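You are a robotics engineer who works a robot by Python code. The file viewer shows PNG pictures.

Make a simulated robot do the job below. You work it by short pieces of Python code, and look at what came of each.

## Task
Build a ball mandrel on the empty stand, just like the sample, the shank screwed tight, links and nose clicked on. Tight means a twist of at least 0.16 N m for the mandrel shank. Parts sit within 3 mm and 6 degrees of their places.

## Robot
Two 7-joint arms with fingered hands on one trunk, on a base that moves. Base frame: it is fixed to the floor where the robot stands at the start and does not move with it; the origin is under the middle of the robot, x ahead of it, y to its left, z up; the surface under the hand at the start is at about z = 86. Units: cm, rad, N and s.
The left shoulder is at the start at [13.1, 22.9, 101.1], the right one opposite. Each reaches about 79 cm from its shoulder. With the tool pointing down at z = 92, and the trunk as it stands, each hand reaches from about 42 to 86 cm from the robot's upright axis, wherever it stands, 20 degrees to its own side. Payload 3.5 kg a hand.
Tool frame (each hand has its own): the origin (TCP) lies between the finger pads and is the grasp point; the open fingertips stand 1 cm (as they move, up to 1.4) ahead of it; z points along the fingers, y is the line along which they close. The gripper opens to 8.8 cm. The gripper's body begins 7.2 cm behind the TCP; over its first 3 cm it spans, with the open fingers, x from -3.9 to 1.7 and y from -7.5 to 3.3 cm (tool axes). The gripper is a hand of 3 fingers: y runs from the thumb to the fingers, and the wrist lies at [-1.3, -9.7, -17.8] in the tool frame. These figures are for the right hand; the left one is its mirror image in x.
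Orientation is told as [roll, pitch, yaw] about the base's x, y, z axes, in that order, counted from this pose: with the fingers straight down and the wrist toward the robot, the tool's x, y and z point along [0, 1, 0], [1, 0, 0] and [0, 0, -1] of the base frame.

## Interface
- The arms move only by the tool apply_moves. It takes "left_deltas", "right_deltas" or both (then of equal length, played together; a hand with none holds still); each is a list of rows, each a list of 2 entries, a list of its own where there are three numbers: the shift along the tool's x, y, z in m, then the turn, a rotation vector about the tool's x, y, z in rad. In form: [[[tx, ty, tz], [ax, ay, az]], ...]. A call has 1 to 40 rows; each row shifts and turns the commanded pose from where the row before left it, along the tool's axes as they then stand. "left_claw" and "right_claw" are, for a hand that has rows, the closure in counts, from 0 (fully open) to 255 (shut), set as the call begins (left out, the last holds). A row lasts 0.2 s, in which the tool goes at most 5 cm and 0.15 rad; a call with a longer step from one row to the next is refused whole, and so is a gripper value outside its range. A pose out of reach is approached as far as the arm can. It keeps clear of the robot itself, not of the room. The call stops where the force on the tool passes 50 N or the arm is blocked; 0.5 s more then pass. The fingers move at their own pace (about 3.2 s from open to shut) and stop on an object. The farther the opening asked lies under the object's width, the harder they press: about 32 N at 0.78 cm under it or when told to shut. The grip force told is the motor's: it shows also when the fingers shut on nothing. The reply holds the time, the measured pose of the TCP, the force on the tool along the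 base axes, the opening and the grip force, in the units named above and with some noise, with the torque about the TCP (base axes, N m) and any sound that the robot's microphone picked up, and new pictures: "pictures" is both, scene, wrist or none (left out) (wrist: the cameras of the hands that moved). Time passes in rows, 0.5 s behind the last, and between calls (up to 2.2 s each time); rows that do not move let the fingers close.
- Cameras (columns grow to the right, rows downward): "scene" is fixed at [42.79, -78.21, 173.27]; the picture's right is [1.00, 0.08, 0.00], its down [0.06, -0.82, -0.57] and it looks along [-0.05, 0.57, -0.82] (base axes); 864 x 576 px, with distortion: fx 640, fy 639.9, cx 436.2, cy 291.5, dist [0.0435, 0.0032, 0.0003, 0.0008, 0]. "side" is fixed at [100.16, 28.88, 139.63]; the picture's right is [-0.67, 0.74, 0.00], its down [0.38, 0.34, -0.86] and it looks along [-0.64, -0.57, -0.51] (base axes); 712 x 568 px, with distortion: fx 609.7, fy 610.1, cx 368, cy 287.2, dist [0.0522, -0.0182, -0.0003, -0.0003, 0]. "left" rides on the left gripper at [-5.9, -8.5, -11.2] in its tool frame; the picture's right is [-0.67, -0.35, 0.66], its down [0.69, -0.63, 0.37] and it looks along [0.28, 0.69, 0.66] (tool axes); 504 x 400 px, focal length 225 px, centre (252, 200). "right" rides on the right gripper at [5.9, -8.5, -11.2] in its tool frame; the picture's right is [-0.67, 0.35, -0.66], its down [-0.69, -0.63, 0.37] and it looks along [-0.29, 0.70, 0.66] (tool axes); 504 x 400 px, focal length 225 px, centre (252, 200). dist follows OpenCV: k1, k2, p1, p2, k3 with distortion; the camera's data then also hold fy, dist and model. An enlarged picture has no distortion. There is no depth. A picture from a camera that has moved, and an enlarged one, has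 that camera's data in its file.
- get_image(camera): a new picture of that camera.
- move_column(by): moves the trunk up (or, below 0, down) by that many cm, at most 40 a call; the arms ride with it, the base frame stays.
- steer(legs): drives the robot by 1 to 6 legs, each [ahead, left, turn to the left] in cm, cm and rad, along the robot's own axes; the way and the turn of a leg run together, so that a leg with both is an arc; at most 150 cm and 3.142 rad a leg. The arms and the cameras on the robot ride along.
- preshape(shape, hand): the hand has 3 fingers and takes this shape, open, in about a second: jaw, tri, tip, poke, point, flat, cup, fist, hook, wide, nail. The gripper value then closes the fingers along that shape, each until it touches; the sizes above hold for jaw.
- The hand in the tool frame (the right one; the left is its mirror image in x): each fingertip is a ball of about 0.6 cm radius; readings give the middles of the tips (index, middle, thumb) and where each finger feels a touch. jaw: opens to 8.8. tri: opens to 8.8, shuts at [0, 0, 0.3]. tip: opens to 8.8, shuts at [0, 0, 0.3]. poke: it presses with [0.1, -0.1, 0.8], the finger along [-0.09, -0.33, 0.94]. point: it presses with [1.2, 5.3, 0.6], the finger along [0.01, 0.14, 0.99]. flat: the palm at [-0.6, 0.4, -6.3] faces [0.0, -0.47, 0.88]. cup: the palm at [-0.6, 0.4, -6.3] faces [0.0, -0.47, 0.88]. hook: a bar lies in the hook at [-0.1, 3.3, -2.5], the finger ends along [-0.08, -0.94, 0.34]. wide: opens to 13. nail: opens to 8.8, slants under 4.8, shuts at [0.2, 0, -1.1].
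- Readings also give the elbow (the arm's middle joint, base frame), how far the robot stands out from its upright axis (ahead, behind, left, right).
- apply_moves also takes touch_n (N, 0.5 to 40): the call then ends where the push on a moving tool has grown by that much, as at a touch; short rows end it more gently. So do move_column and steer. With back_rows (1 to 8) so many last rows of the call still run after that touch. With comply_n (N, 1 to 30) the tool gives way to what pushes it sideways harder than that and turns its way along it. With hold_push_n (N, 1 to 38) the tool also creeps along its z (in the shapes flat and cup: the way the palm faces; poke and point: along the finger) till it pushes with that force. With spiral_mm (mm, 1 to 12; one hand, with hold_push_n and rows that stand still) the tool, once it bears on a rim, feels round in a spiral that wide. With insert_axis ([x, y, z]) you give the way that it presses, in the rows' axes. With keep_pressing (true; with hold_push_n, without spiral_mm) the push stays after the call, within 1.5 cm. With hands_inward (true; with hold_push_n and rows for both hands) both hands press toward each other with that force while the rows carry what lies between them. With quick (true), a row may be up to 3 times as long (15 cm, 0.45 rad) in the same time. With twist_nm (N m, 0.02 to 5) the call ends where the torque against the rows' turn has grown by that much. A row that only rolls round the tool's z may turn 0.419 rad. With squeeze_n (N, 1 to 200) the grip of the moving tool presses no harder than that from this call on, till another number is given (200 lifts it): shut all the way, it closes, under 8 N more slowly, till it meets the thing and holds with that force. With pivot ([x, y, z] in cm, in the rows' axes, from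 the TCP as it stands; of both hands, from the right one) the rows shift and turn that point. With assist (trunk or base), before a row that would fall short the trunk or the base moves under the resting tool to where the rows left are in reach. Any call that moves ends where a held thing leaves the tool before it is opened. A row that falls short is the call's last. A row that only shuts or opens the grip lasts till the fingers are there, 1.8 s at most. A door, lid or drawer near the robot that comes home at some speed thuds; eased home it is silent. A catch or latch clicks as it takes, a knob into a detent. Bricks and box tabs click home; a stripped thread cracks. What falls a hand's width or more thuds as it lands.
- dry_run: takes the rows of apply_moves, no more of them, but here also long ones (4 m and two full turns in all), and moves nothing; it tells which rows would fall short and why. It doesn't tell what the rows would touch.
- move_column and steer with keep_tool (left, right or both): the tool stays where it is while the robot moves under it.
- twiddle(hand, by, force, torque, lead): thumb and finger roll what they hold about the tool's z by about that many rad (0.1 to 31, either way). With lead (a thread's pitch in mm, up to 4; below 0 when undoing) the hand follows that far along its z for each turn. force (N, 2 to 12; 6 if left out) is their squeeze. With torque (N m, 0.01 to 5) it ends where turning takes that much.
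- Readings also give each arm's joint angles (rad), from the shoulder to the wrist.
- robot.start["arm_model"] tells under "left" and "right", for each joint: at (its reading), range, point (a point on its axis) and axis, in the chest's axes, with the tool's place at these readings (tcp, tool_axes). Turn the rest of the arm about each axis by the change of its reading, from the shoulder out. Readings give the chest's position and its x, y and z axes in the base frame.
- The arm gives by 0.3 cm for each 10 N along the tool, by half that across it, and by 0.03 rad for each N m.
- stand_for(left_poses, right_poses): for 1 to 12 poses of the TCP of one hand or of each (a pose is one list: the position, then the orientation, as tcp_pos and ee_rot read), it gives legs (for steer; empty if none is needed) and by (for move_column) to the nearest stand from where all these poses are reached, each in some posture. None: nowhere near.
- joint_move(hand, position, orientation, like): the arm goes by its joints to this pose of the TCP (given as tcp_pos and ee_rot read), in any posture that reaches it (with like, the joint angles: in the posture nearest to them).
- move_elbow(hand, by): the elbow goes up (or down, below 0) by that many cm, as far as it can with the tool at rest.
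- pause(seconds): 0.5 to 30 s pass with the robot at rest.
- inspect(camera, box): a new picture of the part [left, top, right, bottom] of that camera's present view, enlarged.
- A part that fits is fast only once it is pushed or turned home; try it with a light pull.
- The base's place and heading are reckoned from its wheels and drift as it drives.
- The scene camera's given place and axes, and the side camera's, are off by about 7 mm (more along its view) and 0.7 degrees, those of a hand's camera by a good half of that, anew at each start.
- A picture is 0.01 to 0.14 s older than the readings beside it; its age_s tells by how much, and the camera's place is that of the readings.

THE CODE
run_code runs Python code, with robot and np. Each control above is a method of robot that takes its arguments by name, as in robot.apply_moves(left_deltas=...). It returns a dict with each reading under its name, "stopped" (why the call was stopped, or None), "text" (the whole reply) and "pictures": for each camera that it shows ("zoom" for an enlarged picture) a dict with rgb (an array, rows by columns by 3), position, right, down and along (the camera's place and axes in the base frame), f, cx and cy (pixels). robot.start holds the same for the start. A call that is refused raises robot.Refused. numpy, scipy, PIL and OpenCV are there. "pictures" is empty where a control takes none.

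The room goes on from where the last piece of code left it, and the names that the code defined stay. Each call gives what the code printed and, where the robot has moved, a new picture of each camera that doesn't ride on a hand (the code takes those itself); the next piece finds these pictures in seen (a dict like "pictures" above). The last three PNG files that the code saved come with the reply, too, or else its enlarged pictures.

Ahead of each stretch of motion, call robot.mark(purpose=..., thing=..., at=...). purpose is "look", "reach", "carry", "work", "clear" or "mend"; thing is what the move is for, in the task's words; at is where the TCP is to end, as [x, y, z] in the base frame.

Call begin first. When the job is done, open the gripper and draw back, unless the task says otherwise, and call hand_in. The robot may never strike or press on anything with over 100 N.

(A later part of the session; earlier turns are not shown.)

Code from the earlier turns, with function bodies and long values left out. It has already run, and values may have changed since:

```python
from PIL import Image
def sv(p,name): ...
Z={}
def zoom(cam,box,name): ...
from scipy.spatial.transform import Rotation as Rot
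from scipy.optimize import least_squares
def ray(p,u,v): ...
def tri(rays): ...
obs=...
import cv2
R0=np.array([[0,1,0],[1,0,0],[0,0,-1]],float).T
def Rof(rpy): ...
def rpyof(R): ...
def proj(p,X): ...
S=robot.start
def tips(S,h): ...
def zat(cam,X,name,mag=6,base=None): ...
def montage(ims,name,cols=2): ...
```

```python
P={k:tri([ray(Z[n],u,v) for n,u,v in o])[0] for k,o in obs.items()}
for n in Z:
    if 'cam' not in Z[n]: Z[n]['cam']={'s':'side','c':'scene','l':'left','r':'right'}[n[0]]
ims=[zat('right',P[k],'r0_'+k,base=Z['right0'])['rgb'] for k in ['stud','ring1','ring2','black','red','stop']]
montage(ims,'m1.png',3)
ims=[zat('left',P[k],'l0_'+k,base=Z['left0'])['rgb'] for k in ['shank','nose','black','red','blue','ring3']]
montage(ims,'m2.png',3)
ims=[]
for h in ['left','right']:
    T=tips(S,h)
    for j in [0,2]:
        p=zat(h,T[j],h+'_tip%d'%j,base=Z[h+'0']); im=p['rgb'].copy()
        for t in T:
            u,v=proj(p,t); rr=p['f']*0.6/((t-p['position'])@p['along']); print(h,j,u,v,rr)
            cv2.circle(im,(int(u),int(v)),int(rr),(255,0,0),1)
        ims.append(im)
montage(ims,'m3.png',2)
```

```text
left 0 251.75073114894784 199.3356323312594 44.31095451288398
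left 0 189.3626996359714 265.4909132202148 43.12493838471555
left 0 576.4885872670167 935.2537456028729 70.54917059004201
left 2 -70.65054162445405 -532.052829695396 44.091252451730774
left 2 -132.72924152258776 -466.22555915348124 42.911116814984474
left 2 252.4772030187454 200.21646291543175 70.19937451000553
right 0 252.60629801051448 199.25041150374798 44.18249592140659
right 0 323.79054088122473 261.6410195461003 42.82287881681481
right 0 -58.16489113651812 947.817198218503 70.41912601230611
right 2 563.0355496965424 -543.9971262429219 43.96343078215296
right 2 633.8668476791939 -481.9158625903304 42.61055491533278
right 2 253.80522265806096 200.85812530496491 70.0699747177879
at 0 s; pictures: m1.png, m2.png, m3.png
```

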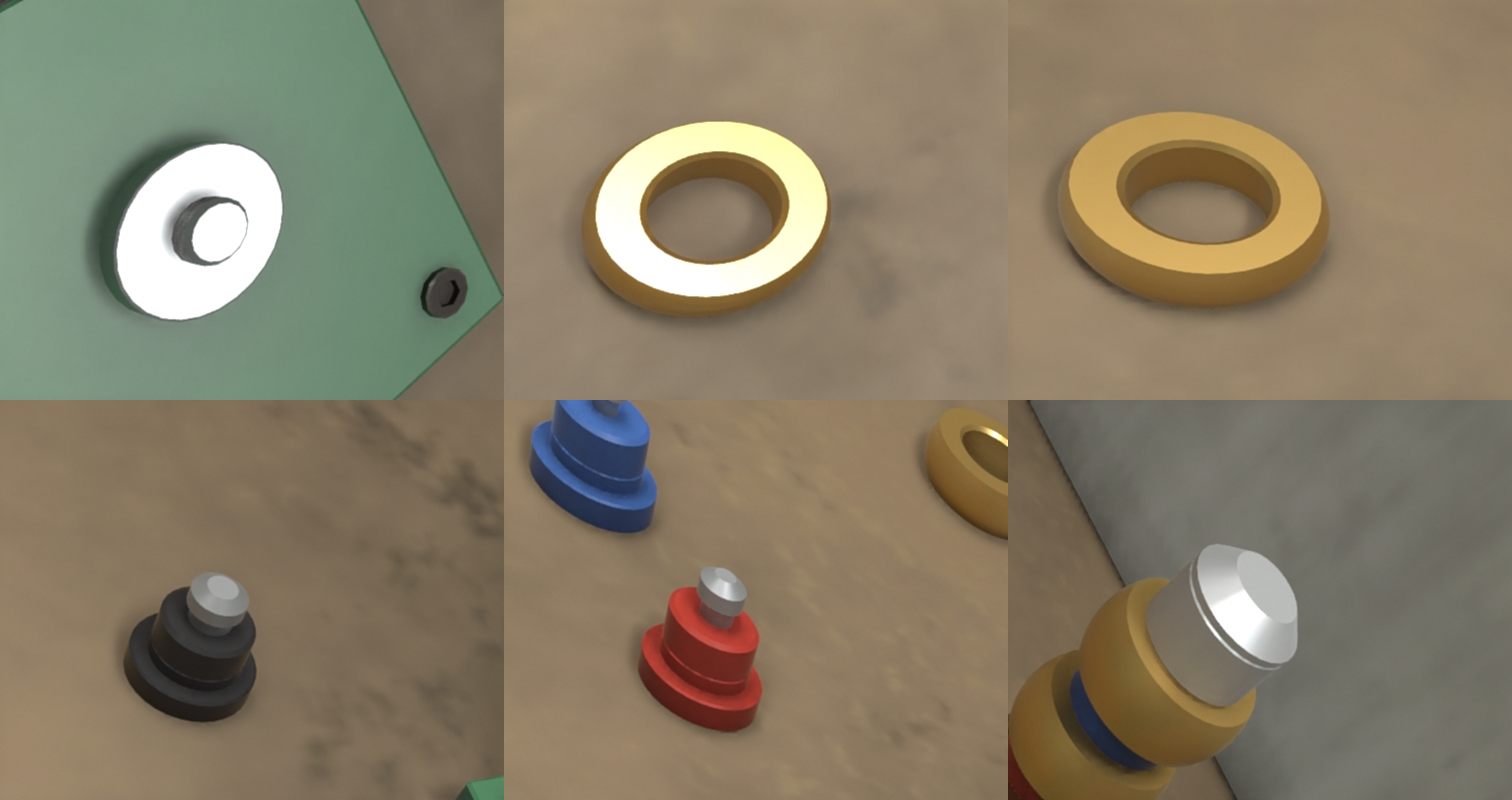

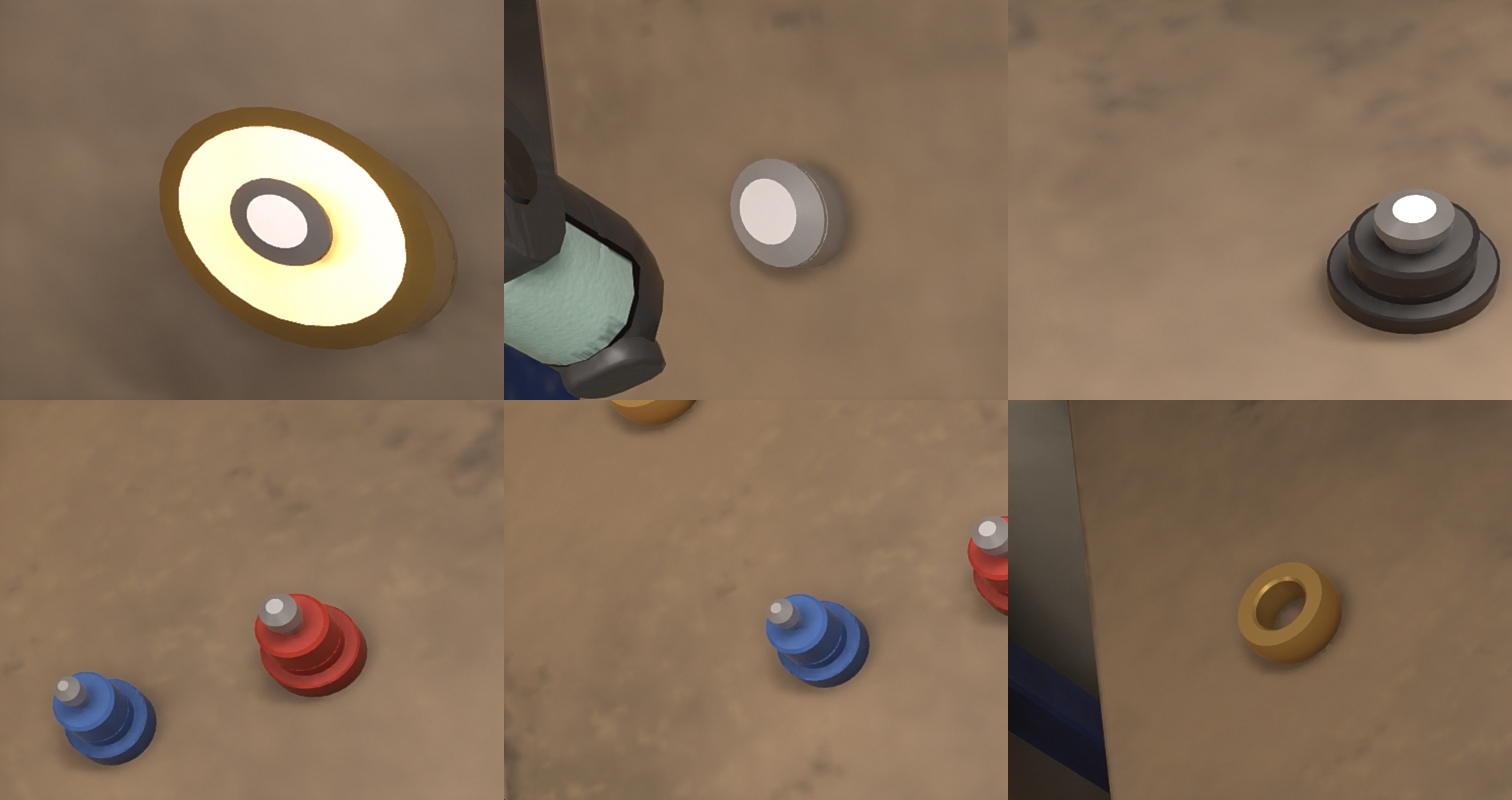

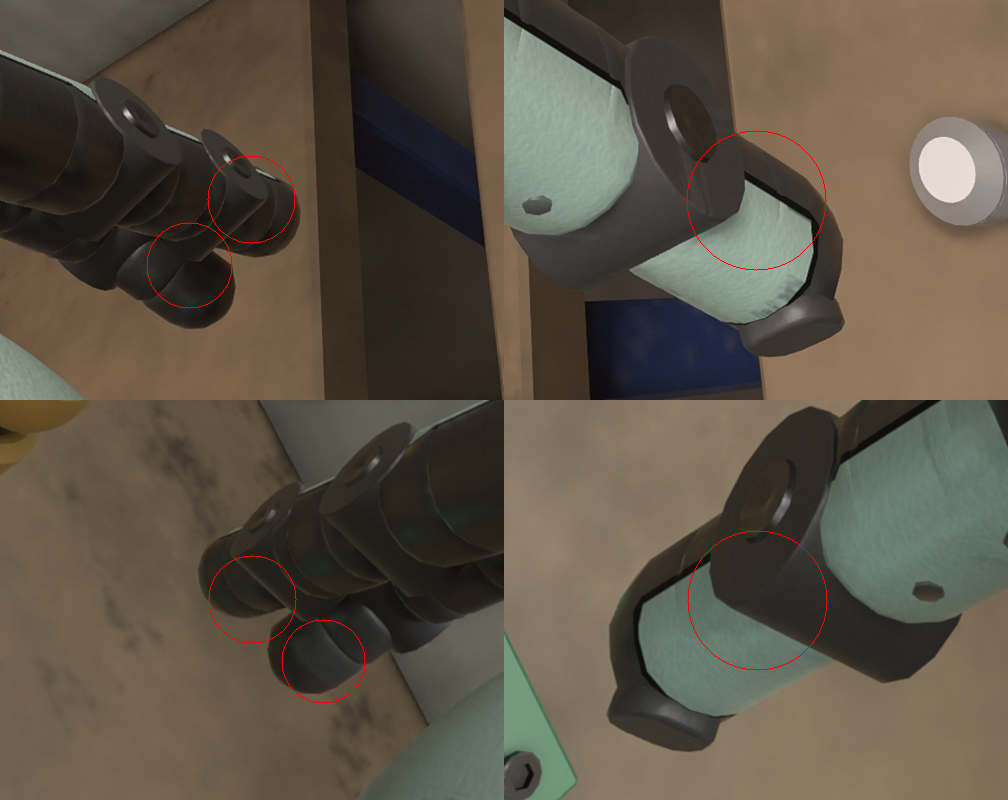

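```python
def add(k,n,u,v): obs.setdefault(k,[]).append((n,u,v))
add('stud','r0_stud',219,231); add('bC','r0_stud',446,293)
add('ring1','r0_ring1',714-504,208.5); add('ring2','r0_ring2',1197.5-1008,192.5)
add('black','r0_black',222.5,187.5); add('red','r0_red',725-504,178); add('stop','r0_stop',1267-1008,186.5)
add('bA','r_stand',117,176); add('bB','r_stand',308,64)
add('sA','r_rings',423,148); add('sD','r_rings',487,274)
add('shank','l0_shank',277,221); add('nose','l0_nose',768-504,211.5); add('black','l0_black',1414-1008,208.5)
add('red','l0_red',274.5,206); add('blue','l0_blue',776-504,208); add('ring3','l0_ring3',1279.5-1008,203.5)
# anchors: (picture, u, v, X, sigma_cm)
anch=[]
TL=tips(S,'left');TR=tips(S,'right')
anch+=[('scene_left_t0',661,306,TL[0],.12),('scene_left_t0',204,273,TL[2],.15),('scene_right_t0',733,356,TR[1],.12),('scene_right_t0',182,275,TR[2],.15),
('side_left_t0',172,374,TL[0],.12),('side_left_t0',237,405,TL[1],.12),('side_left_t0',519,247,TL[2],.15),('side_right_t0',242,334,TR[0],.12),('side_right_t0',505,253,TR[2],.15),
('left_tip0',256,212,TL[0],.1),('left_tip0',191,285,TL[1],.1),('left_tip2',261,245,TL[2],.25),('right_tip0',243,174,TR[0],.1),('right_tip0',311,251,TR[1],.1),('right_tip2',184,240,TR[2],.25)]
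CAMS=['scene','side','left','right']
CAL={c:np.zeros(6) for c in CAMS}
def corr(p,c=None,extra=None):
    c=CAL[p['cam']] if c is None else c
    if extra is not None: c=c+extra
    M=np.array([p['right'],p['down'],p['along']]).T
    M2=M@Rot.from_rotvec(c[3:]).as_matrix()
    q=dict(p); q['position']=np.array(p['position'])+M@c[:3]; q['right'],q['down'],q['along']=M2.T
    return q
groups=[['bA','bB','bC','bD','sA','sB','sC','sD'],['ring1','ring2','ring3']]
def bundle(verbose=True):
    keys=list(obs)
    def unpack(x): return {c:x[6*i:6*i+6] for i,c in enumerate(CAMS)},{k:x[24+3*i:27+3*i] for i,k in enumerate(keys)}
    def res(x,det=False):
        C,X=unpack(x);r=[];D=[]
        cache={}
        def g(n):
            if n not in cache: cache[n]=corr(Z[n],C[Z[n]['cam']])
            return cache[n]
        for k in keys:
            for n,u,v in obs[k]:
                q=g(n); z=(X[k]-q['position'])@q['along']
                e=(proj(q,X[k])-[u,v])*z/q['f']; r+=list(e/Z[n].get('sig',0.025)); D.append((k,n,e))
        for n,u,v,Xa,s in anch:
            q=g(n); z=(Xa-q['position'])@q['along']
            e=(proj(q,Xa)-[u,v])*z/q['f']; r+=list(e/s); D.append(('anch',n,e))
        for c in CAMS:
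            s=1 if c in('scene','side') else .55
            r+=list(C[c]/(s*np.array([.5,.5,.8,.009,.009,.009])))
        for gk in groups:
            z=np.array([X[k][2] for k in gk]); r+=list((z-z.mean())/0.02)
        return D if det else np.array(r)
    x0=np.concatenate([CAL[c] for c in CAMS]+[P[k] for k in keys])
    s=least_squares(res,x0); C,X=unpack(s.x); CAL.update(C);P.update(X)
    cov=np.linalg.inv(s.jac.T@s.jac); sd=np.sqrt(np.diag(cov))
    if verbose:
        print('cost',s.cost)
        for c in CAMS: print(c,CAL[c][:3],np.degrees(CAL[c][3:]))
        for i,k in enumerate(keys): print(k,P[k],sd[24+3*i:27+3*i])
        for k,n,e in res(s.x,True):
            if np.linalg.norm(e)>0.05: print('  res',k,n,e)
bundle()
```

```text
cost 24.0674643910803
scene [-0.247 -0.231 -0.296] [-0.159 -0.056  0.674]
side [ 0.219 -0.558 -0.746] [-0.308 -0.29  -0.142]
left [ 0.047 -0.256  0.077] [-0.081 -0.305 -0.103]
right [0.164 0.153 0.878] [-0.3    0.158 -0.145]
shank [40.589 -9.131 96.449] [0.059 0.063 0.077]
nose [49.16   4.57  88.288] [0.082 0.09  0.099]
stud [ 29.937 -48.274  90.653] [0.069 0.075 0.09 ]
bA [ 28.515 -42.338  88.533] [0.067 0.07  0.091]
bB [ 35.416 -45.538  88.537] [0.063 0.071 0.092]
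bC [ 31.36  -54.269  88.533] [0.075 0.087 0.093]
bD [ 24.454 -51.062  88.529] [0.08  0.085 0.093]
black [ 50.133 -26.306  90.347] [0.06  0.058 0.085]
ring1 [ 36.233 -33.978  87.718] [0.056 0.061 0.09 ]
ring2 [ 40.146 -24.629  87.723] [0.055 0.06  0.089]
red [ 60.308 -14.419  90.312] [0.077 0.067 0.087]
blue [63.092 -7.984 90.307] [0.086 0.074 0.088]
ring3 [ 77.54  -10.33   87.724] [0.112 0.087 0.091]
stop [ 54.38  -40.807 109.623] [0.067 0.055 0.059]
sA [ 52.951 -34.907  88.527] [0.065 0.063 0.091]
sB [ 59.87  -38.122  88.529] [0.075 0.071 0.092]
sC [ 55.802 -46.859  88.527] [0.074 0.078 0.093]
sD [ 48.899 -43.616  88.53 ] [0.065 0.07  0.092]
  res anch scene_left_t0 [-0.048 -0.029]
  res anch scene_left_t0 [ 0.088 -0.051]
  res anch scene_right_t0 [0.009 0.062]
  res anch scene_right_t0 [-0.069  0.07 ]
  res anch side_left_t0 [0.034 0.047]
  res anch side_left_t0 [-0.019 -0.078]
  res anch side_left_t0 [-0.067  0.004]
  res anch side_right_t0 [0.055 0.074]
  res anch side_right_t0 [-0.081 -0.118]
  res anch left_tip0 [-0.009  0.055]
  res anch left_tip2 [-0.054 -0.096]
  res anch right_tip0 [-0.051  0.063]
  res anch right_tip0 [ 0.038 -0.081]
  res anch right_tip2 [ 0.183 -0.072]
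at 0 s; pictures: none, as the robot has not moved
```

```python
def rz(n,k,uv_front,uL,uR):
    # radius from the left/right silhouette points, height from the front-most point of that circle
    q=corr(Z[n]); c=P[k][:2]
    rs=[]
    for uv in (uL,uR):
        o,d=ray(q,*uv); nn=np.array([-d[1],d[0]]);nn/=np.linalg.norm(nn); rs.append(abs((c-o[:2])@nn))
    r=np.mean(rs)
    o,d=ray(q,*uv_front); a=d[:2]@d[:2]; b=2*d[:2]@(o[:2]-c); cc=(o[:2]-c)@(o[:2]-c)-r*r
    t=(-b-np.sqrt(max(b*b-4*a*cc,0)))/2/a
    return np.round(rs,2),round(2*r,2),round((o+t*d)[2],2)
print('shank bottom',rz('s_shank','shank',(355,527),(248,460),(450,465)))
print('shank groove',rz('s_shank','shank',(360,461),(253,410),(455,420)))
print('shank chamfer low',rz('s_shank','shank',(378,189),(271,130),(484,140)))
print('shank top',rz('s_shank','shank',(379,160),(292,112),(465,120)))
print('shank head low',rz('s_shank','shank',(381,107),(344,85),(420,85)))
print('shank head hi',rz('s_shank','shank',(382,85),(345,68),(420,70)))
print('boss bottom',rz('s_stand','stud',(352,297),(285,268),(419,265)))
print('boss top',rz('s_stand','stud',(351,251),(283,225),(417,222)))
print('stud base',rz('s_stand','stud',(350,229),(325,215),(375,215)))
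print('red bottom',rz('s_links','red',(231,288),(156,240),(305,236)))
print('red flange top',rz('s_links','red',(230,255),(154,210),(304,206)))
print('red body top',rz('s_links','red',(227,172),(170,138),(282,135)))
print('red head low',rz('s_links','red',(225,123),(196,105),(253,103)))
print('red head hi',rz('s_links','red',(224,101),(195,87),(252,85)))
print('blue bottom',rz('s_links','blue',(364,532),(284,475),(443,473)))
print('blue flange top',rz('s_links','blue',(364,498),(283,447),(444,445)))
print('blue body top',rz('s_links','blue',(362,410),(302,372),(421,370)))
print('blue head low',rz('s_links','blue',(361,353),(336,335),(386,335)))
print('black bottom',rz('s_ring12','black',(144,546),(77,510),(210,506)))
print('black flange top',rz('s_ring12','black',(143,517),(75,482),(209,478)))
print('black body top',rz('s_ring12','black',(140,437),(89,412),(189,408)))
print('black head low',rz('s_ring12','black',(137,396),(107,378),(167,376)))
print('nose bottom',rz('s_nose','nose',(355,415),(254,335),(455,360)))
print('nose cyl top',rz('s_nose','nose',(362,331),(265,245),(466,275)))
print('ring top',rz('s_ring12','ring2',(495,336),(412,290),(580,292)))
print('ring bot',rz('s_ring12','ring2',(494,400),(412,352),(578,354)))
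print('ring mid',rz('s_ring12','ring2',(495,375),(405,322),(587,325)))
print('ring hole',rz('s_ring12','ring2',(495,320),(447,294),(545,295)))
print('ring1 mid',rz('s_ring12','ring1',(326,175),(242,128),(411,125)),rz('s_ring12','ring1',(326,118),(281,97),(371,96)))
print('ring3 mid',rz('s_ring3','ring3',(330,400),(171,295),(468,255)),rz('s_ring3','ring3',(326,308),(235,260),(395,230)))
print('sample nose bottom',rz('s_top','stop',(318,192),(247,170),(385,160)))
print('sample ring3 top',rz('s_top','stop',(320,203),(228,180),(407,168)))
print('sample ring3 bot',rz('s_top','stop',(330,281),(238,252),(414,242)))
print('sample blue bot',rz('s_top','stop',(335,313),(266,292),(400,282)))
print('sample ring2 top',rz('s_top','stop',(337,326),(245,297),(420,286)))
print('sample red bot',rz('s_top','stop',(350,430),(283,408),(414,398)))
print('sample black bot',rz('s_top','stop',(366,542),(299,518),(428,508)))
print('sample shank bottom',rz('s_sample','stop',(366,434),(322,418),(407,410)))
```

```text
shank bottom (array([2.14, 2.15]), np.float64(4.29), np.float64(85.97))
shank groove (array([2.11, 2.16]), np.float64(4.26), np.float64(87.7))
shank chamfer low (array([2.14, 2.16]), np.float64(4.31), np.float64(94.54))
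shank top (array([1.74, 1.75]), np.float64(3.49), np.float64(94.96))
shank head low (array([0.74, 0.78]), np.float64(1.52), np.float64(95.59))
shank head hi (array([0.74, 0.76]), np.float64(1.5), np.float64(96.11))
boss bottom (array([1.61, 1.6 ]), np.float64(3.21), np.float64(88.21))
boss top (array([1.6 , 1.59]), np.float64(3.2), np.float64(89.42))
stud base (array([0.59, 0.6 ]), np.float64(1.19), np.float64(89.51))
red bottom (array([1.49, 1.51]), np.float64(3.0), np.float64(86.03))
red flange top (array([1.5 , 1.51]), np.float64(3.0), np.float64(86.9))
red body top (array([1.09, 1.12]), np.float64(2.22), np.float64(88.71))
red head low (array([0.55, 0.58]), np.float64(1.12), np.float64(89.49))
red head hi (array([0.55, 0.57]), np.float64(1.12), np.float64(90.05))
blue bottom (array([1.5 , 1.48]), np.float64(2.99), np.float64(86.01))
blue flange top (array([1.5 , 1.51]), np.float64(3.01), np.float64(86.9))
blue body top (array([1.09, 1.1 ]), np.float64(2.19), np.float64(88.71))
blue head low (array([0.45, 0.47]), np.float64(0.92), np.float64(89.5))
black bottom (array([1.49, 1.48]), np.float64(2.97), np.float64(86.03))
black flange top (array([1.49, 1.49]), np.float64(2.98), np.float64(86.83))
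black body top (array([1.09, 1.11]), np.float64(2.2), np.float64(88.71))
black head low (array([0.65, 0.66]), np.float64(1.32), np.float64(89.49))
nose bottom (array([1.48, 1.55]), np.float64(3.03), np.float64(85.96))
nose cyl top (array([1.5, 1.5]), np.float64(3.0), np.float64(87.68))
ring top (array([2.  , 1.95]), np.float64(3.95), np.float64(87.75))
ring bot (array([2.01, 1.93]), np.float64(3.94), np.float64(85.95))
ring mid (array([2.17, 2.13]), np.float64(4.3), np.float64(86.78))
ring hole (array([1.18, 1.13]), np.float64(2.31), np.float64(87.64))
ring1 mid (array([2.18, 2.14]), np.float64(4.32), np.float64(86.59)) (array([1.16, 1.13]), np.float64(2.29), np.float64(87.65))
ring3 mid (array([2.12, 2.16]), np.float64(4.28), np.float64(86.77)) (array([1.15, 1.17]), np.float64(2.32), np.float64(87.54))
sample nose bottom (array([1.51, 1.5 ]), np.float64(3.01), np.float64(107.27))
sample ring3 top (array([1.95, 1.96]), np.float64(3.91), np.float64(107.2))
sample ring3 bot (array([1.97, 1.91]), np.float64(3.88), np.float64(105.33))
sample blue bot (array([1.49, 1.49]), np.float64(2.98), np.float64(104.36))
sample ring2 top (array([1.96, 1.92]), np.float64(3.88), np.float64(104.24))
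sample red bot (array([1.48, 1.48]), np.float64(2.96), np.float64(101.45))
sample black bot (array([1.48, 1.48]), np.float64(2.96), np.float64(98.57))
sample shank bottom (array([2.21, 2.13]), np.float64(4.34), np.float64(89.59))
at 0 s; pictures: none, as the robot has not moved
```

```python
AM=robot.start['arm_model']
def fk(h,q,S_=None,pts=False,chest=None):
    m=AM[h]; R=np.eye(3);t=np.zeros(3);PP=[]
    for i in range(7):
        p=np.array(m['point'][i]);a=np.array(m['axis'][i]);a=a/np.linalg.norm(a)
        PP.append(R@p+t)
        Ri=Rot.from_rotvec(a*(q[i]-m['at'][i])).as_matrix()
        t=R@(p-Ri@p)+t; R=R@Ri
    S_=S_ or S
    C=np.array(S_['chest axes']).T; c=np.array(S_['chest position'])
    if chest is not None: c=c+chest
    pos=c+C@(R@np.array(m['tcp'])+t); Rt=C@R@np.array(m['tool_axes']).T
    if pts: return pos,Rt,[c+C@p for p in PP]
    return pos,Rt
print(fk('right',S['right_joint angles'],pts=True))
def ik(h,pos,R,q0,chest=None,w=0.05):
    rg=np.array(AM[h]['range']); q0=np.clip(q0,rg[:,0]+1e-3,rg[:,1]-1e-3)
    def f(q):
        p,Rt=fk(h,q,chest=chest); return np.r_[p-pos,30*Rot.from_matrix(Rt@R.T).as_rotvec(),w*(q-q0)]
    s=least_squares(f,q0,bounds=(rg[:,0],rg[:,1]),max_nfev=40); return s.x,np.linalg.norm(s.fun[:6])
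def delta(p0,Ra,p1,Rb): return [list(map(float,Ra.T@(np.array(p1)-p0)/100)),list(map(float,Rot.from_matrix(Ra.T@Rb).as_rotvec()))]
def dry(h,poses,S_=None):
    S_=S_ or S
    p=np.array(S_[h+'_tcp_pos']);R=Rof(S_[h+'_ee_rot']);rows=[]
    for pp,rpy in poses:
        Rn=Rof(rpy if np.ndim(rpy) else [0,0,rpy]); rows.append(delta(p,R,pp,Rn)); p=np.array(pp,float);R=Rn
    return robot.dry_run(**{h+'_deltas':rows})['text']
for k,z in [('shank',93.5),('nose',87),('black',88),('ring1',87),('ring2',87),('red',88),('blue',88),('ring3',87),('stud',97),('stud',110)]:
    out=[]
    for yaw in np.arange(-2.0,2.1,0.5):
        r=robot.stand_for(right_poses=[[float(P[k][0]),float(P[k][1]),z,0,0,float(yaw)]])
        out.append((float(yaw),r.get('legs'),r.get('by')))
    print(k,z,[(y,('-' if l else ('None' if l is None else 'ok')),b) for y,l,b in out])
print(r)
```

```text
(array([ 34.418, -43.948, 113.861]), array([[-0.   ,  1.   ,  0.003],
       [ 1.   ,  0.   , -0.   ],
       [-0.   ,  0.003, -1.   ]]), [array([ 11.456, -17.368,  97.678]), array([ 10.448, -23.979,  98.476]), array([ 10.368, -32.823, 100.353]), array([ 11.522, -52.914, 107.253]), array([ 15.886, -52.27 , 115.77 ]), array([ 24.681, -45.209, 131.615]), array([ 28.003, -45.209, 127.232])])
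shank 93.5 [(-2.0, 'ok', 0.0), (-1.5, 'ok', 0.0), (-1.0, 'ok', 0.0), (-0.5, 'ok', 0.0), (0.0, 'ok', 0.0), (0.5, 'ok', 0.0), (1.0, 'ok', 0.0), (1.5, 'ok', 0.0), (2.0, 'ok', 0.0)]
nose 87 [(-2.0, '-', 0.0), (-1.5, '-', 0.0), (-1.0, '-', 0.0), (-0.5, 'ok', 0.0), (0.0, 'ok', 0.0), (0.5, 'ok', 0.0), (1.0, 'ok', 0.0), (1.5, 'ok', 0.0), (2.0, '-', 0.0)]
black 88 [(-2.0, '-', 0.0), (-1.5, 'ok', 0.0), (-1.0, 'ok', 0.0), (-0.5, 'ok', 0.0), (0.0, 'ok', 0.0), (0.5, 'ok', 0.0), (1.0, 'ok', 0.0), (1.5, 'ok', 0.0), (2.0, 'ok', 0.0)]
ring1 87 [(-2.0, 'ok', 0.0), (-1.5, 'ok', 0.0), (-1.0, 'ok', 10.0), (-0.5, 'ok', 10.0), (0.0, 'ok', 10.0), (0.5, 'ok', 0.0), (1.0, 'ok', 0.0), (1.5, 'ok', 0.0), (2.0, 'ok', 0.0)]
ring2 87 [(-2.0, 'ok', 0.0), (-1.5, 'ok', 0.0), (-1.0, 'ok', 0.0), (-0.5, 'ok', 10.0), (0.0, 'ok', 10.0), (0.5, 'ok', 0.0), (1.0, 'ok', 0.0), (1.5, 'ok', 0.0), (2.0, 'ok', 0.0)]
red 88 [(-2.0, '-', 0.0), (-1.5, '-', 0.0), (-1.0, 'ok', 0.0), (-0.5, 'ok', 0.0), (0.0, 'ok', 0.0), (0.5, 'ok', 0.0), (1.0, 'ok', 0.0), (1.5, '-', 0.0), (2.0, '-', 0.0)]
blue 88 [(-2.0, '-', 0.0), (-1.5, '-', 0.0), (-1.0, '-', 0.0), (-0.5, '-', 0.0), (0.0, 'ok', 0.0), (0.5, 'ok', 0.0), (1.0, '-', 0.0), (1.5, '-', 0.0), (2.0, '-', 0.0)]
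ring3 87 [(-2.0, '-', 0.0), (-1.5, '-', 0.0), (-1.0, '-', 0.0), (-0.5, '-', 0.0), (0.0, '-', 0.0), (0.5, '-', 0.0), (1.0, '-', 0.0), (1.5, '-', 10.0), (2.0, '-', 0.0)]
stud 97 [(-2.0, 'ok', 0.0), (-1.5, 'ok', 0.0), (-1.0, 'ok', 0.0), (-0.5, 'ok', 0.0), (0.0, 'ok', 0.0), (0.5, 'ok', 0.0), (1.0, 'ok', 0.0), (1.5, 'ok', 0.0), (2.0, 'ok', 0.0)]
stud 110 [(-2.0, 'ok', 0.0), (-1.5, 'ok', 0.0), (-1.0, 'ok', 0.0), (-0.5, 'ok', 0.0), (0.0, 'ok', 0.0), (0.5, 'ok', 0.0), (1.0, 'ok', 0.0), (1.5, 'ok', 10.0), (2.0, 'ok', 10.0)]
{'stopped': None, 'text': 'legs: []\nby: 10.0', 'legs': [], 'by': 10.0, 'pictures': {}}
at 0 s; pictures: scene, side
```

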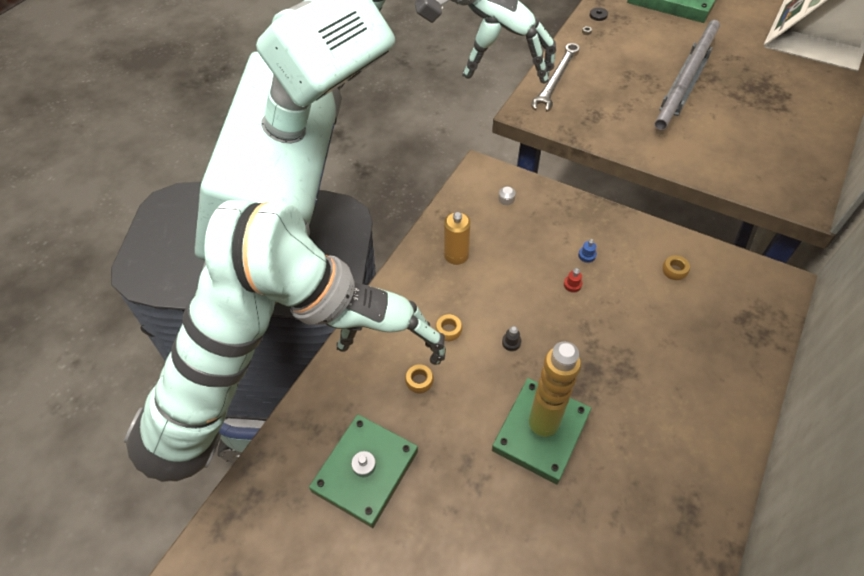

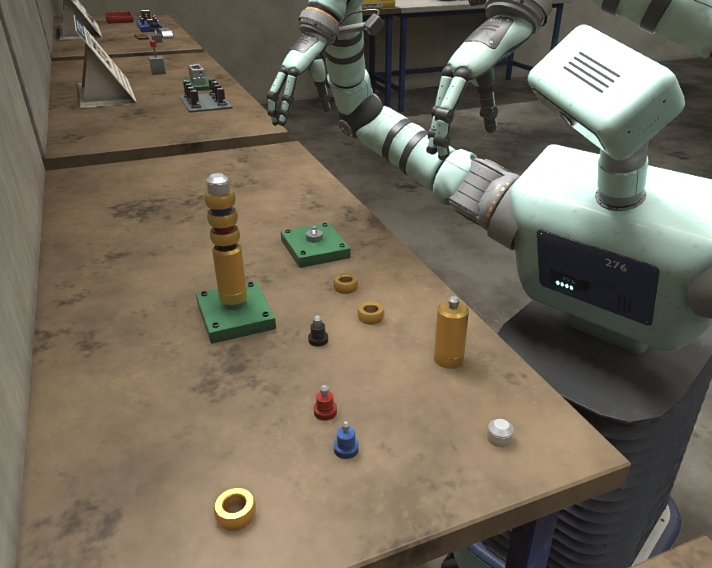

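```python
for pitch in [0,-0.1,-0.2,0.1,0.2]:
  for yaw in [-0.2,0.2,0.5]:
    r=robot.stand_for(right_poses=[[77.54,-10.33,87.2,0,pitch,yaw]]); print(pitch,yaw,r['legs'],r['by'])
allp=[[40.6,-9.1,93.5,0,0,.5],[49.2,4.6,87.2,0,0,.7],[50.1,-26.3,88,0,0,0],[36.2,-34,87.2,0,0,0],[40.1,-24.6,87.2,0,0,0],[60.3,-14.4,88,0,0,.2],[63.1,-8,88,0,0,.2],[77.5,-10.3,87.2,0,0,.2],[29.9,-48.3,97,0,0,0],[29.9,-48.3,112,0,0,0]]
print(robot.stand_for(right_poses=allp)['text'])
print(robot.stand_for(right_poses=allp[:7]+allp[8:])['text'])
print(dry('right',[([40.6,-9.1,105],0.5),([40.6,-9.1,93.5],0.5)]))
print(dry('right',[([60,-20,105],0.2),([77.54,-10.33,87.2],0.2)]))
print(dry('right',[([36.2,-34,100],0.),([36.2,-34,87.2],0.)]))
print(dry('right',[([29.9,-48.3,97],0.)]+[([29.9,-48.3,97],y) for y in np.arange(0.2,3.1,0.2)]))
print(dry('right',[([29.9,-48.3,97],0.)]+[([29.9,-48.3,97],-y) for y in np.arange(0.2,3.1,0.2)]))
```

```text
0 -0.2 [[7.5, 0.0, 0.0], [0.0, 0.0, 0.262]] 0.0
0 0.2 [[7.5, 0.0, 0.0], [0.0, 0.0, 0.262]] 0.0
0 0.5 [[7.5, 0.0, 0.0], [0.0, 0.0, 0.262]] 0.0
-0.1 -0.2 [[7.5, 0.0, 0.0], [0.0, 0.0, 0.262]] 0.0
-0.1 0.2 [[7.5, 0.0, 0.0], [0.0, 0.0, 0.262]] 0.0
-0.1 0.5 [[7.5, 0.0, 0.0], [0.0, 0.0, 0.262]] 0.0
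-0.2 -0.2 [[7.5, 7.5, 0.0]] 0.0
-0.2 0.2 [[7.5, 7.5, 0.0]] 0.0
-0.2 0.5 [[7.5, 0.0, 0.0], [0.0, 0.0, 0.262]] 0.0
0.1 -0.2 [[7.5, 7.5, 0.0], [0.0, 0.0, 0.262]] 0.0
0.1 0.2 [[7.5, 7.5, 0.0], [0.0, 0.0, 0.262]] 0.0
0.1 0.5 [[15.0, 15.0, 0.0]] 0.0
0.2 -0.2 [[15.0, 15.0, 0.0]] 0.0
0.2 0.2 [[15.0, 15.0, 0.0]] 0.0
0.2 0.5 [[7.5, 0.0, 0.0], [0.0, 0.0, 0.524]] 0.0
legs: [[15.0, 15.0, 0.0], [0.0, 0.0, 0.262]]
by: 30.0
legs: []
by: 10.0
every row is in reach
right fingertips at the last pose, as now bent (base frame): [[44.6, -6.2, 93.5], [45.4, -7.4, 93.4], [36.2, -11.4, 93.6]]
right hand would fall short: row 2 (row 2: joint 2 at its end (1 is at the shoulder); short by 23.6 cm and 0.0 rad; another posture of the arm reaches the last pose; with assist the robot looks for a place from which the rows are in reach)
right fingertips at the last pose, as now bent (base frame): [[82.2, -8.7, 87.2], [82.6, -10.1, 87.1], [72.6, -11.2, 87.3]]
right hand would fall short: row 2 (row 2: joint 4 at its end (1 is at the shoulder); short by 6.5 cm and 0.0 rad; the last pose is in reach with the trunk moved by 10.0 cm; with assist the robot looks for a place from which the rows are in reach)
right fingertips at the last pose, as now bent (base frame): [[41.1, -33.4, 87.2], [41.2, -34.8, 87.1], [31.2, -33.9, 87.3]]
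right hand would fall short: row 6, 7, 8, 9, 10, 11, 12, 13, 14, 15, 16 (row 6: joint 5 at its end (1 is at the shoulder); short by 0.2 cm and 0.244 rad; another posture of the arm reaches the last pose; with assist the robot looks for a place from which the rows are in reach)
right fingertips at the last pose, as now bent (base frame): [[24.9, -48.0, 97.0], [25.0, -46.6, 96.9], [34.8, -48.9, 97.1]]
right hand would fall short: row 9, 10, 11, 12, 13, 14, 15, 16 (row 9: joint 1, 7 at its end (1 is at the shoulder); short by 0.2 cm and 0.105 rad; another posture of the arm reaches the last pose; with assist the robot looks for a place from which the rows are in reach)
right fingertips at the last pose, as now bent (base frame): [[25.1, -49.3, 97.0], [24.8, -48.0, 96.9], [34.8, -47.4, 97.1]]
at 0 s; pictures: scene, side
```

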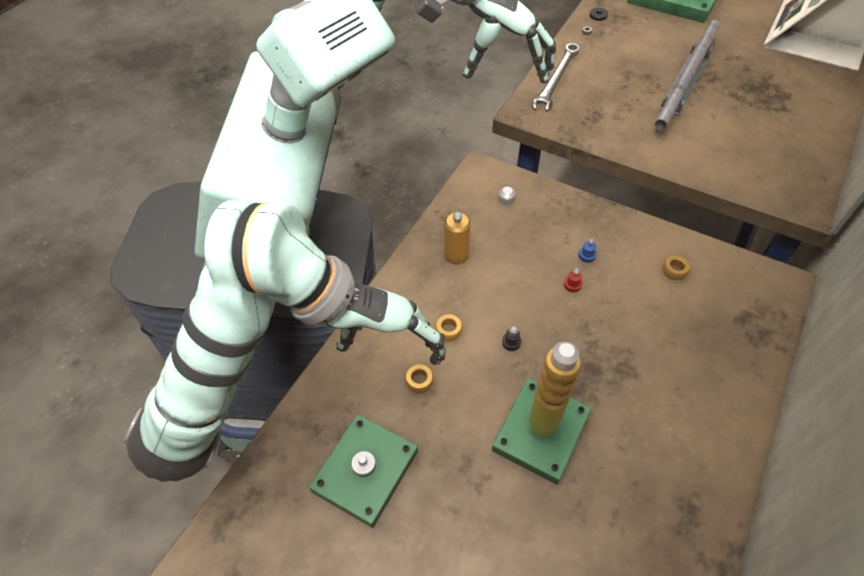

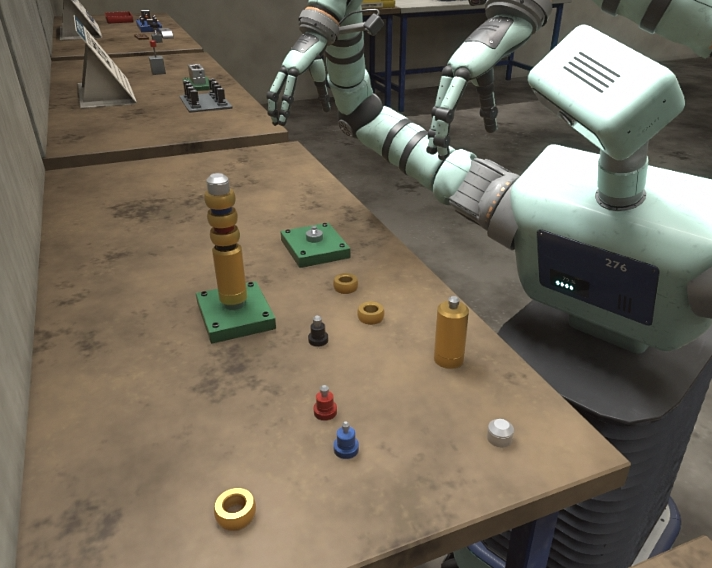

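```python
def zbox(cam,box,name):
    p=robot.inspect(camera=cam,box=box)['pictures']['zoom']; p['cam']=cam; Z[name]=p; sv(p,name+'.png'); return p
zbox('scene',[90,130,570,450],'c_base'); zbox('side',[380,280,712,568],'s_base'); zbox('scene',[100,340,420,576],'c_base2')
```

```text
at 0 s; pictures: c_base.png, s_base.png, c_base2.png
```

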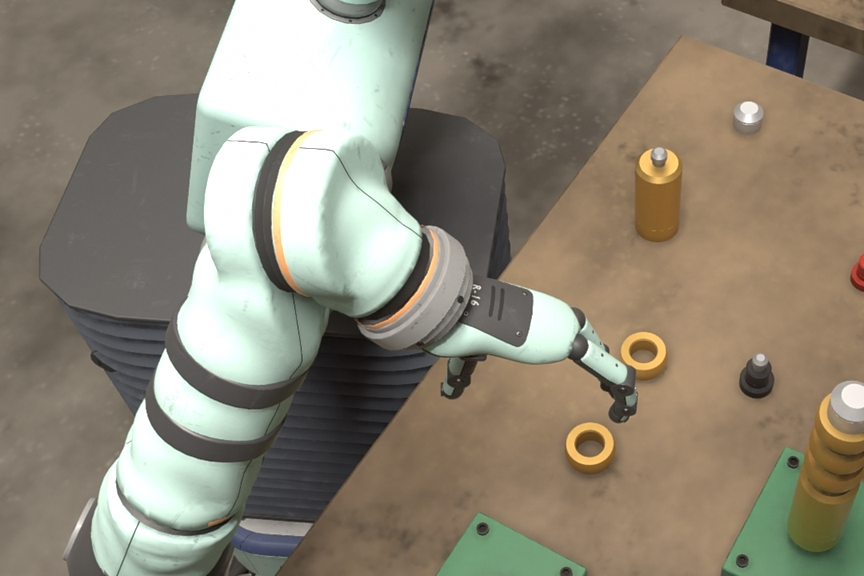

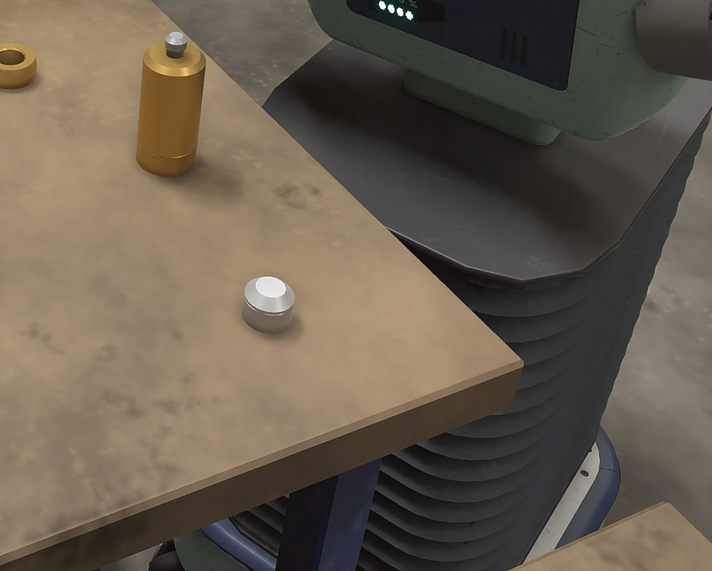

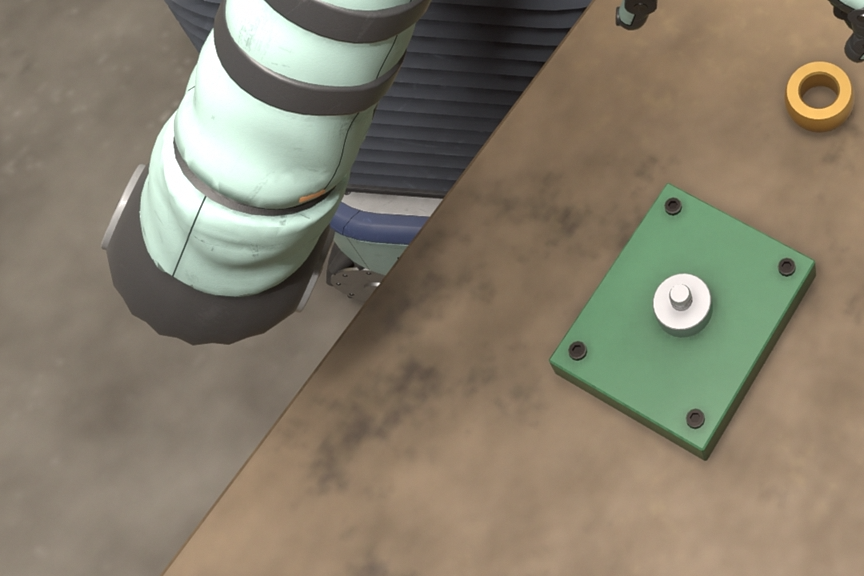

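```python
def onz(n,u,v,z):
    o,d=ray(corr(Z[n]),u,v); return o+d*(z-o[2])/d[2]
print('table',onz('c_base',683,37,86),onz('c_base',280,575,86),onz('c_base2',162,575,86),onz('s_base',523,362,86))
for z in [72,76,80,84]:
    print(z,[onz('c_base',u,v,z)[:2].round(1).tolist() for u,v in [(467,118),(497,138),(505,170),(157,97),(113,113),(88,140),(40,245),(42,280),(66,305),(125,318)]])
    print('   ',[onz('s_base',u,v,z)[:2].round(1).tolist() for u,v in [(465,266),(522,280),(578,275),(617,248),(262,108),(278,84)]])
```

```text
table [42.096 16.95  86.   ] [ 12.662 -46.269  86.   ] [  4.357 -63.436  86.   ] [42.361 17.761 86.   ]
72 [[16.7, 16.6], [20.7, 13.6], [22.3, 8.7], [-21.6, 17.7], [-26.1, 14.7], [-27.6, 10.3], [-27.8, -5.4], [-25.8, -10.0], [-22.1, -13.1], [-15.3, -14.3]]
    [[20.6, 7.2], [19.1, 11.3], [15.5, 14.4], [10.2, 15.6], [12.7, -16.7], [8.2, -17.7]]
76 [[17.7, 12.9], [21.6, 10.0], [23.1, 5.3], [-19.0, 13.9], [-23.4, 11.1], [-24.9, 6.8], [-25.0, -8.3], [-23.2, -12.7], [-19.6, -15.7], [-13.0, -16.8]]
    [[25.3, 8.5], [23.8, 12.3], [20.5, 15.3], [15.4, 16.4], [17.9, -14.0], [13.6, -15.0]]
80 [[18.8, 9.1], [22.5, 6.4], [23.9, 1.9], [-16.5, 10.1], [-20.7, 7.4], [-22.1, 3.3], [-22.2, -11.1], [-20.5, -15.4], [-17.0, -18.2], [-10.7, -19.3]]
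    [[29.9, 9.8], [28.6, 13.4], [25.4, 16.1], [20.7, 17.2], [23.0, -11.3], [18.9, -12.2]]
84 [[19.8, 5.4], [23.3, 2.8], [24.7, -1.5], [-14.0, 6.4], [-18.0, 3.8], [-19.4, -0.2], [-19.5, -14.0], [-17.8, -18.1], [-14.5, -20.8], [-8.4, -21.9]]
    [[34.6, 11.1], [33.3, 14.4], [30.4, 17.0], [25.9, 18.0], [28.1, -8.6], [24.3, -9.5]]
at 0 s; pictures: none, as the robot has not moved
```

```python
import time
def torob(pose,b):
    c,s=np.cos(b[2]),np.sin(b[2]); x,y=pose[0]-b[0],pose[1]-b[1]
    return [float(c*x+s*y),float(-s*x+c*y),float(pose[2]),0,0,float(pose[5]-b[2])]
allp=[[40.6,-9.1,93.5,0,0,.4],[49.2,4.6,87.2,0,0,.5],[50.1,-26.3,88,0,0,0],[36.2,-34,87.2,0,0,0],[40.1,-24.6,87.2,0,0,0],[60.3,-14.4,88,0,0,.2],[63.1,-8,88,0,0,.2],[77.5,-10.3,87.2,0,0,.2],[29.9,-48.3,97,0,0,-.5],[29.9,-48.3,112,0,0,-.5]]
t=time.time()
for b in [(0,0,.4),(0,0,.6),(0,0,.8),(5,8,.2),(5,8,.35),(5,8,.5),(8,15,0),(8,15,.15),(8,15,.3),(8,15,.45),(11,20,0),(11,20,.2)]:
    r=robot.stand_for(right_poses=[torob(p,b) for p in allp]); 
    r2=robot.stand_for(right_poses=[torob(allp[7],b)])
    print(b,r['legs'],r['by'],'| far',r2['legs'],r2['by'],round(time.time()-t))
```

```text
(0, 0, 0.4) [[-7.5, 7.5, 0.0], [0.0, 0.0, 0.262]] 0.0 | far [[7.5, 0.0, 0.0]] 0.0 1
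(0, 0, 0.6) [[7.5, 0.0, 0.0]] 30.0 | far [] 0.0 1
(0, 0, 0.8) [[7.5, 7.5, 0.0], [0.0, 0.0, 0.262]] 20.0 | far [] 0.0 1
(5, 8, 0.2) [[15.0, 7.5, 0.0], [0.0, 0.0, 0.262]] 30.0 | far [[7.5, 0.0, 0.0]] 0.0 2
(5, 8, 0.35) [[15.0, 7.5, 0.0]] 30.0 | far [] 0.0 2
(5, 8, 0.5) [[0.0, 0.0, 0.262]] 30.0 | far [] 0.0 3
(8, 15, 0) [[15.0, 7.5, 0.0], [0.0, 0.0, 0.262]] 30.0 | far [[7.5, 0.0, 0.0]] 0.0 3
(8, 15, 0.15) [[7.5, 0.0, 0.0], [0.0, 0.0, 0.524]] 30.0 | far [] 0.0 4
(8, 15, 0.3) [[7.5, 7.5, 0.0]] 20.0 | far [] 0.0 4
(8, 15, 0.45) [[7.5, 0.0, 0.0]] 30.0 | far [] 0.0 4
(11, 20, 0) [[7.5, 0.0, 0.0], [0.0, 0.0, 0.262]] 30.0 | far [[7.5, 0.0, 0.0]] 0.0 5
(11, 20, 0.2) [[7.5, 0.0, 0.0]] 30.0 | far [] 0.0 5
at 0 s; pictures: scene, side
```

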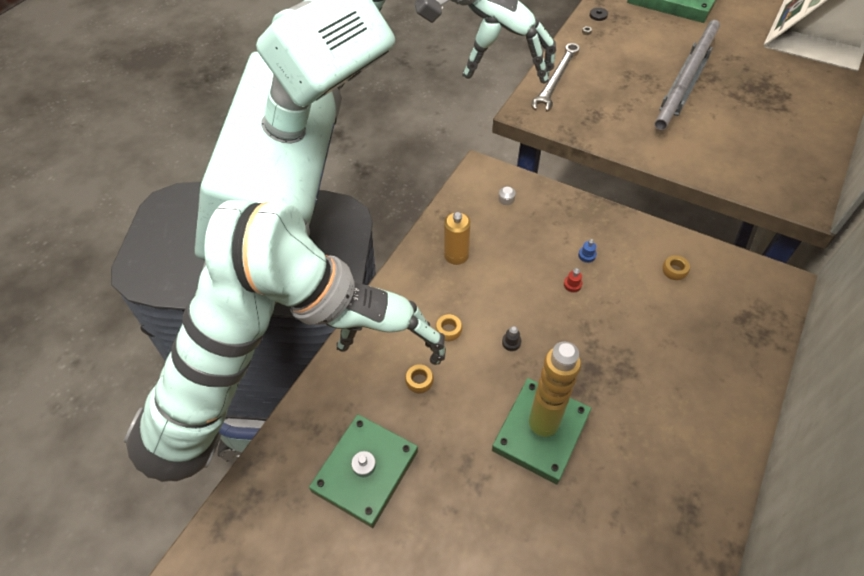

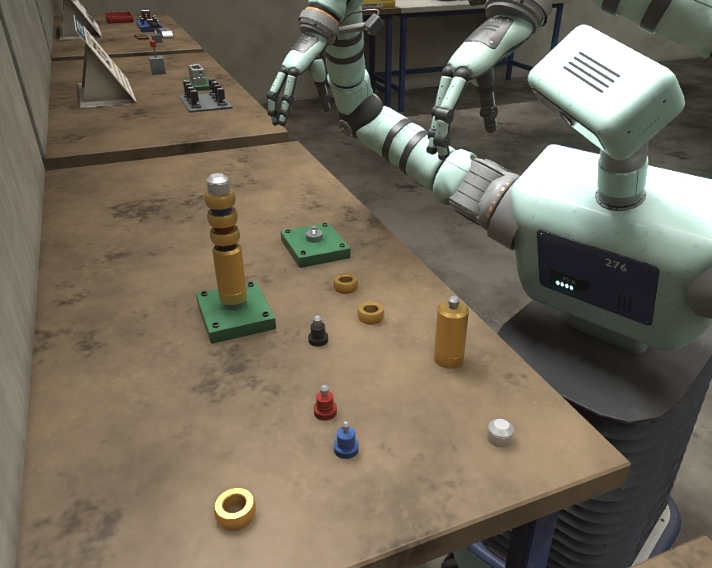

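```python
targets=[('shank',93.5),('black',88),('ring1',87.2),('red',88),('ring2',87.2),('blue',88),('ring3',87.2),('nose',87.2),('stud',97),('stud',112)]
def dryv(poses,b):
    pp=[torob(list(p)+[0,0,y],b) for p,y in poses]
    return dry('right',[(p[:3],p[5]) for p in pp])
yaws=np.arange(-1.5,1.6,0.375)
print(yaws)
t=time.time()
for b in [(0,0,.65),(-4,4,.7),(3,8,.5),(7,15,.2),(7,15,.35),(5,15,.45),(9,20,.2)]:
    print(b,round(time.time()-t))
    line=''
    for k,z in targets:
        s=''
        for y in yaws:
            tx=dryv([([P[k][0],P[k][1],z+10],y),([P[k][0],P[k][1],z],y)],b)
            s+='O' if tx.startswith('every') else '.'
        line+=f' {k}:{s}'
    print(line)
```

```text
[-1.5   -1.125 -0.75  -0.375  0.     0.375  0.75   1.125  1.5  ]
(0, 0, 0.65) 0
 shank:......... black:....OOOO. ring1:....OO... red:..OOOOOOO ring2:......... blue:..OOOOOOO ring3:OOOOOOOO. nose:...OO.OOO stud:.OOO..... stud:.........
(-4, 4, 0.7) 12
 shank:......... black:.OOOOOOO. ring1:..OOOO... red:..OOOOOOO ring2:.....OO.. blue:..OOOOOOO ring3:OOOOOOO.. nose:...OOOOOO stud:.OOO..... stud:.........
(3, 8, 0.5) 23
 shank:......... black:.OOOOOO.. ring1:...OOO... red:..OOOOOO. ring2:.....OO.. blue:..OOOOOOO ring3:OOOOOOOO. nose:.......OO stud:.OOO..... stud:.........
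(7, 15, 0.2) 37
 shank:......... black:.OOOOOO.. ring1:..OOOO... red:.OOOOOOO. ring2:.....OO.. blue:.OOOOOOOO ring3:..OOOOOO. nose:.......OO stud:OOOOO.... stud:.........
(7, 15, 0.35) 50
 shank:......... black:.OOOOOO.. ring1:.OOOOO... red:..OOOOOO. ring2:....OO... blue:..OOOOOOO ring3:OOOOOOOO. nose:........O stud:OOOOO.... stud:.........
(5, 15, 0.45) 62
 shank:......... black:.OOOOOO.. ring1:OOOOOO... red:..OOOOOO. ring2:....OO... blue:..OOOOOO. ring3:OOOOOOOO. nose:........O stud:OOOO..... stud:.........
(9, 20, 0.2) 75
 shank:......... black:.OOOOOO.. ring1:OOOOOO... red:.OOOOOOO. ring2:....OO... blue:OOOOOOOO. ring3:.OOOOOO.. nose:.......OO stud:OOOOO.... stud:.........
at 0 s; pictures: scene, side
```

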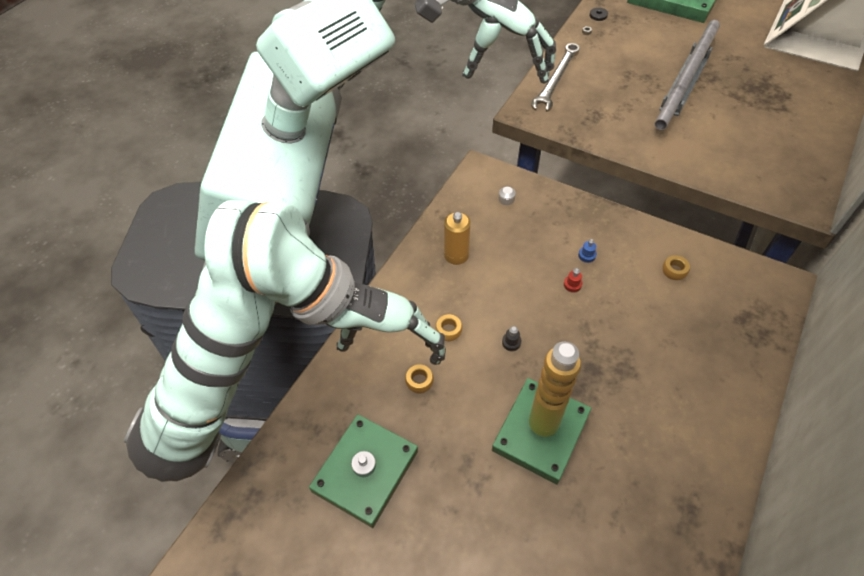

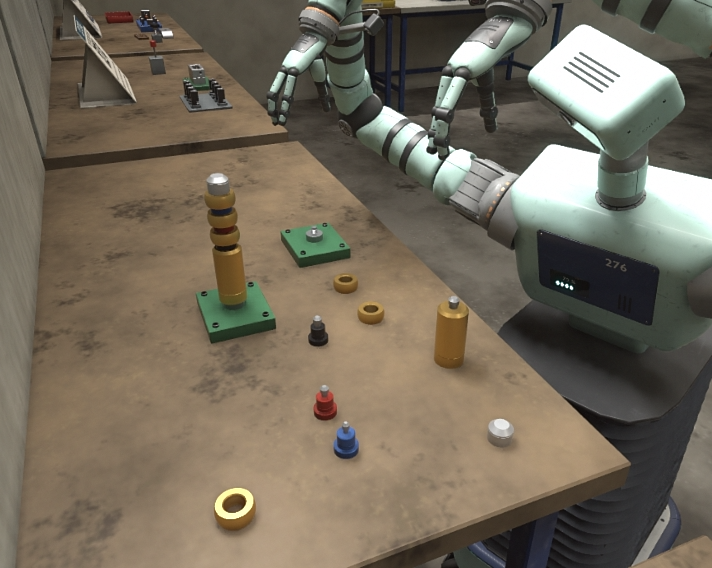

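```python
force={}
for z in range(125,185,3):
    ps=[20,-45,z,0,0,-0.8]
    r=robot.stand_for(right_poses=[ps]); 
    if r['legs']==[]: force.setdefault(r['by'],ps)
    print(z,r['legs'],r['by'],end='; ')
print(force)
for by,ps in force.items():
    out=[]
    for ang in [0,-0.3,-0.6,-1.0,-1.57]:
        lo,hi=45,90
        for _ in range(6):
            m=(lo+hi)/2
            r=robot.stand_for(right_poses=[ps,[10+m*np.cos(ang),-23+m*np.sin(ang),87.2,0,0,ang]])
            if r['legs']==[] and r['by']==by: lo=m
            else: hi=m
        out.append(round(lo,1))
    print(by,out)
```

```text
125 [] 0.0; 128 [] 10.0; 131 [] 10.0; 134 [] 10.0; 137 [] 10.0; 140 [] 20.0; 143 [] 20.0; 146 [] 20.0; 149 [] 30.0; 152 [] 30.0; 155 [] 30.0; 158 [[7.5, 0.0, 0.0]] 30.0; 161 [[7.5, -7.5, 0.0]] 30.0; 164 [[7.5, -7.5, 0.0]] 30.0; 167 [[7.5, -7.5, 0.0]] 30.0; 170 None None; 173 None None; 176 None None; 179 None None; 182 None None; {0.0: [20, -45, 125, 0, 0, -0.8], 10.0: [20, -45, 128, 0, 0, -0.8], 20.0: [20, -45, 140, 0, 0, -0.8], 30.0: [20, -45, 149, 0, 0, -0.8]}
0.0 [57.7, 57.7, 57.7, 58.4, 58.4]
10.0 [52.7, 53.4, 54.1, 55.5, 58.4]
20.0 [47.1, 47.8, 48.5, 50.6, 55.5]
30.0 [45, 45, 45, 45, 49.2]
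at 0 s; pictures: scene, side
```

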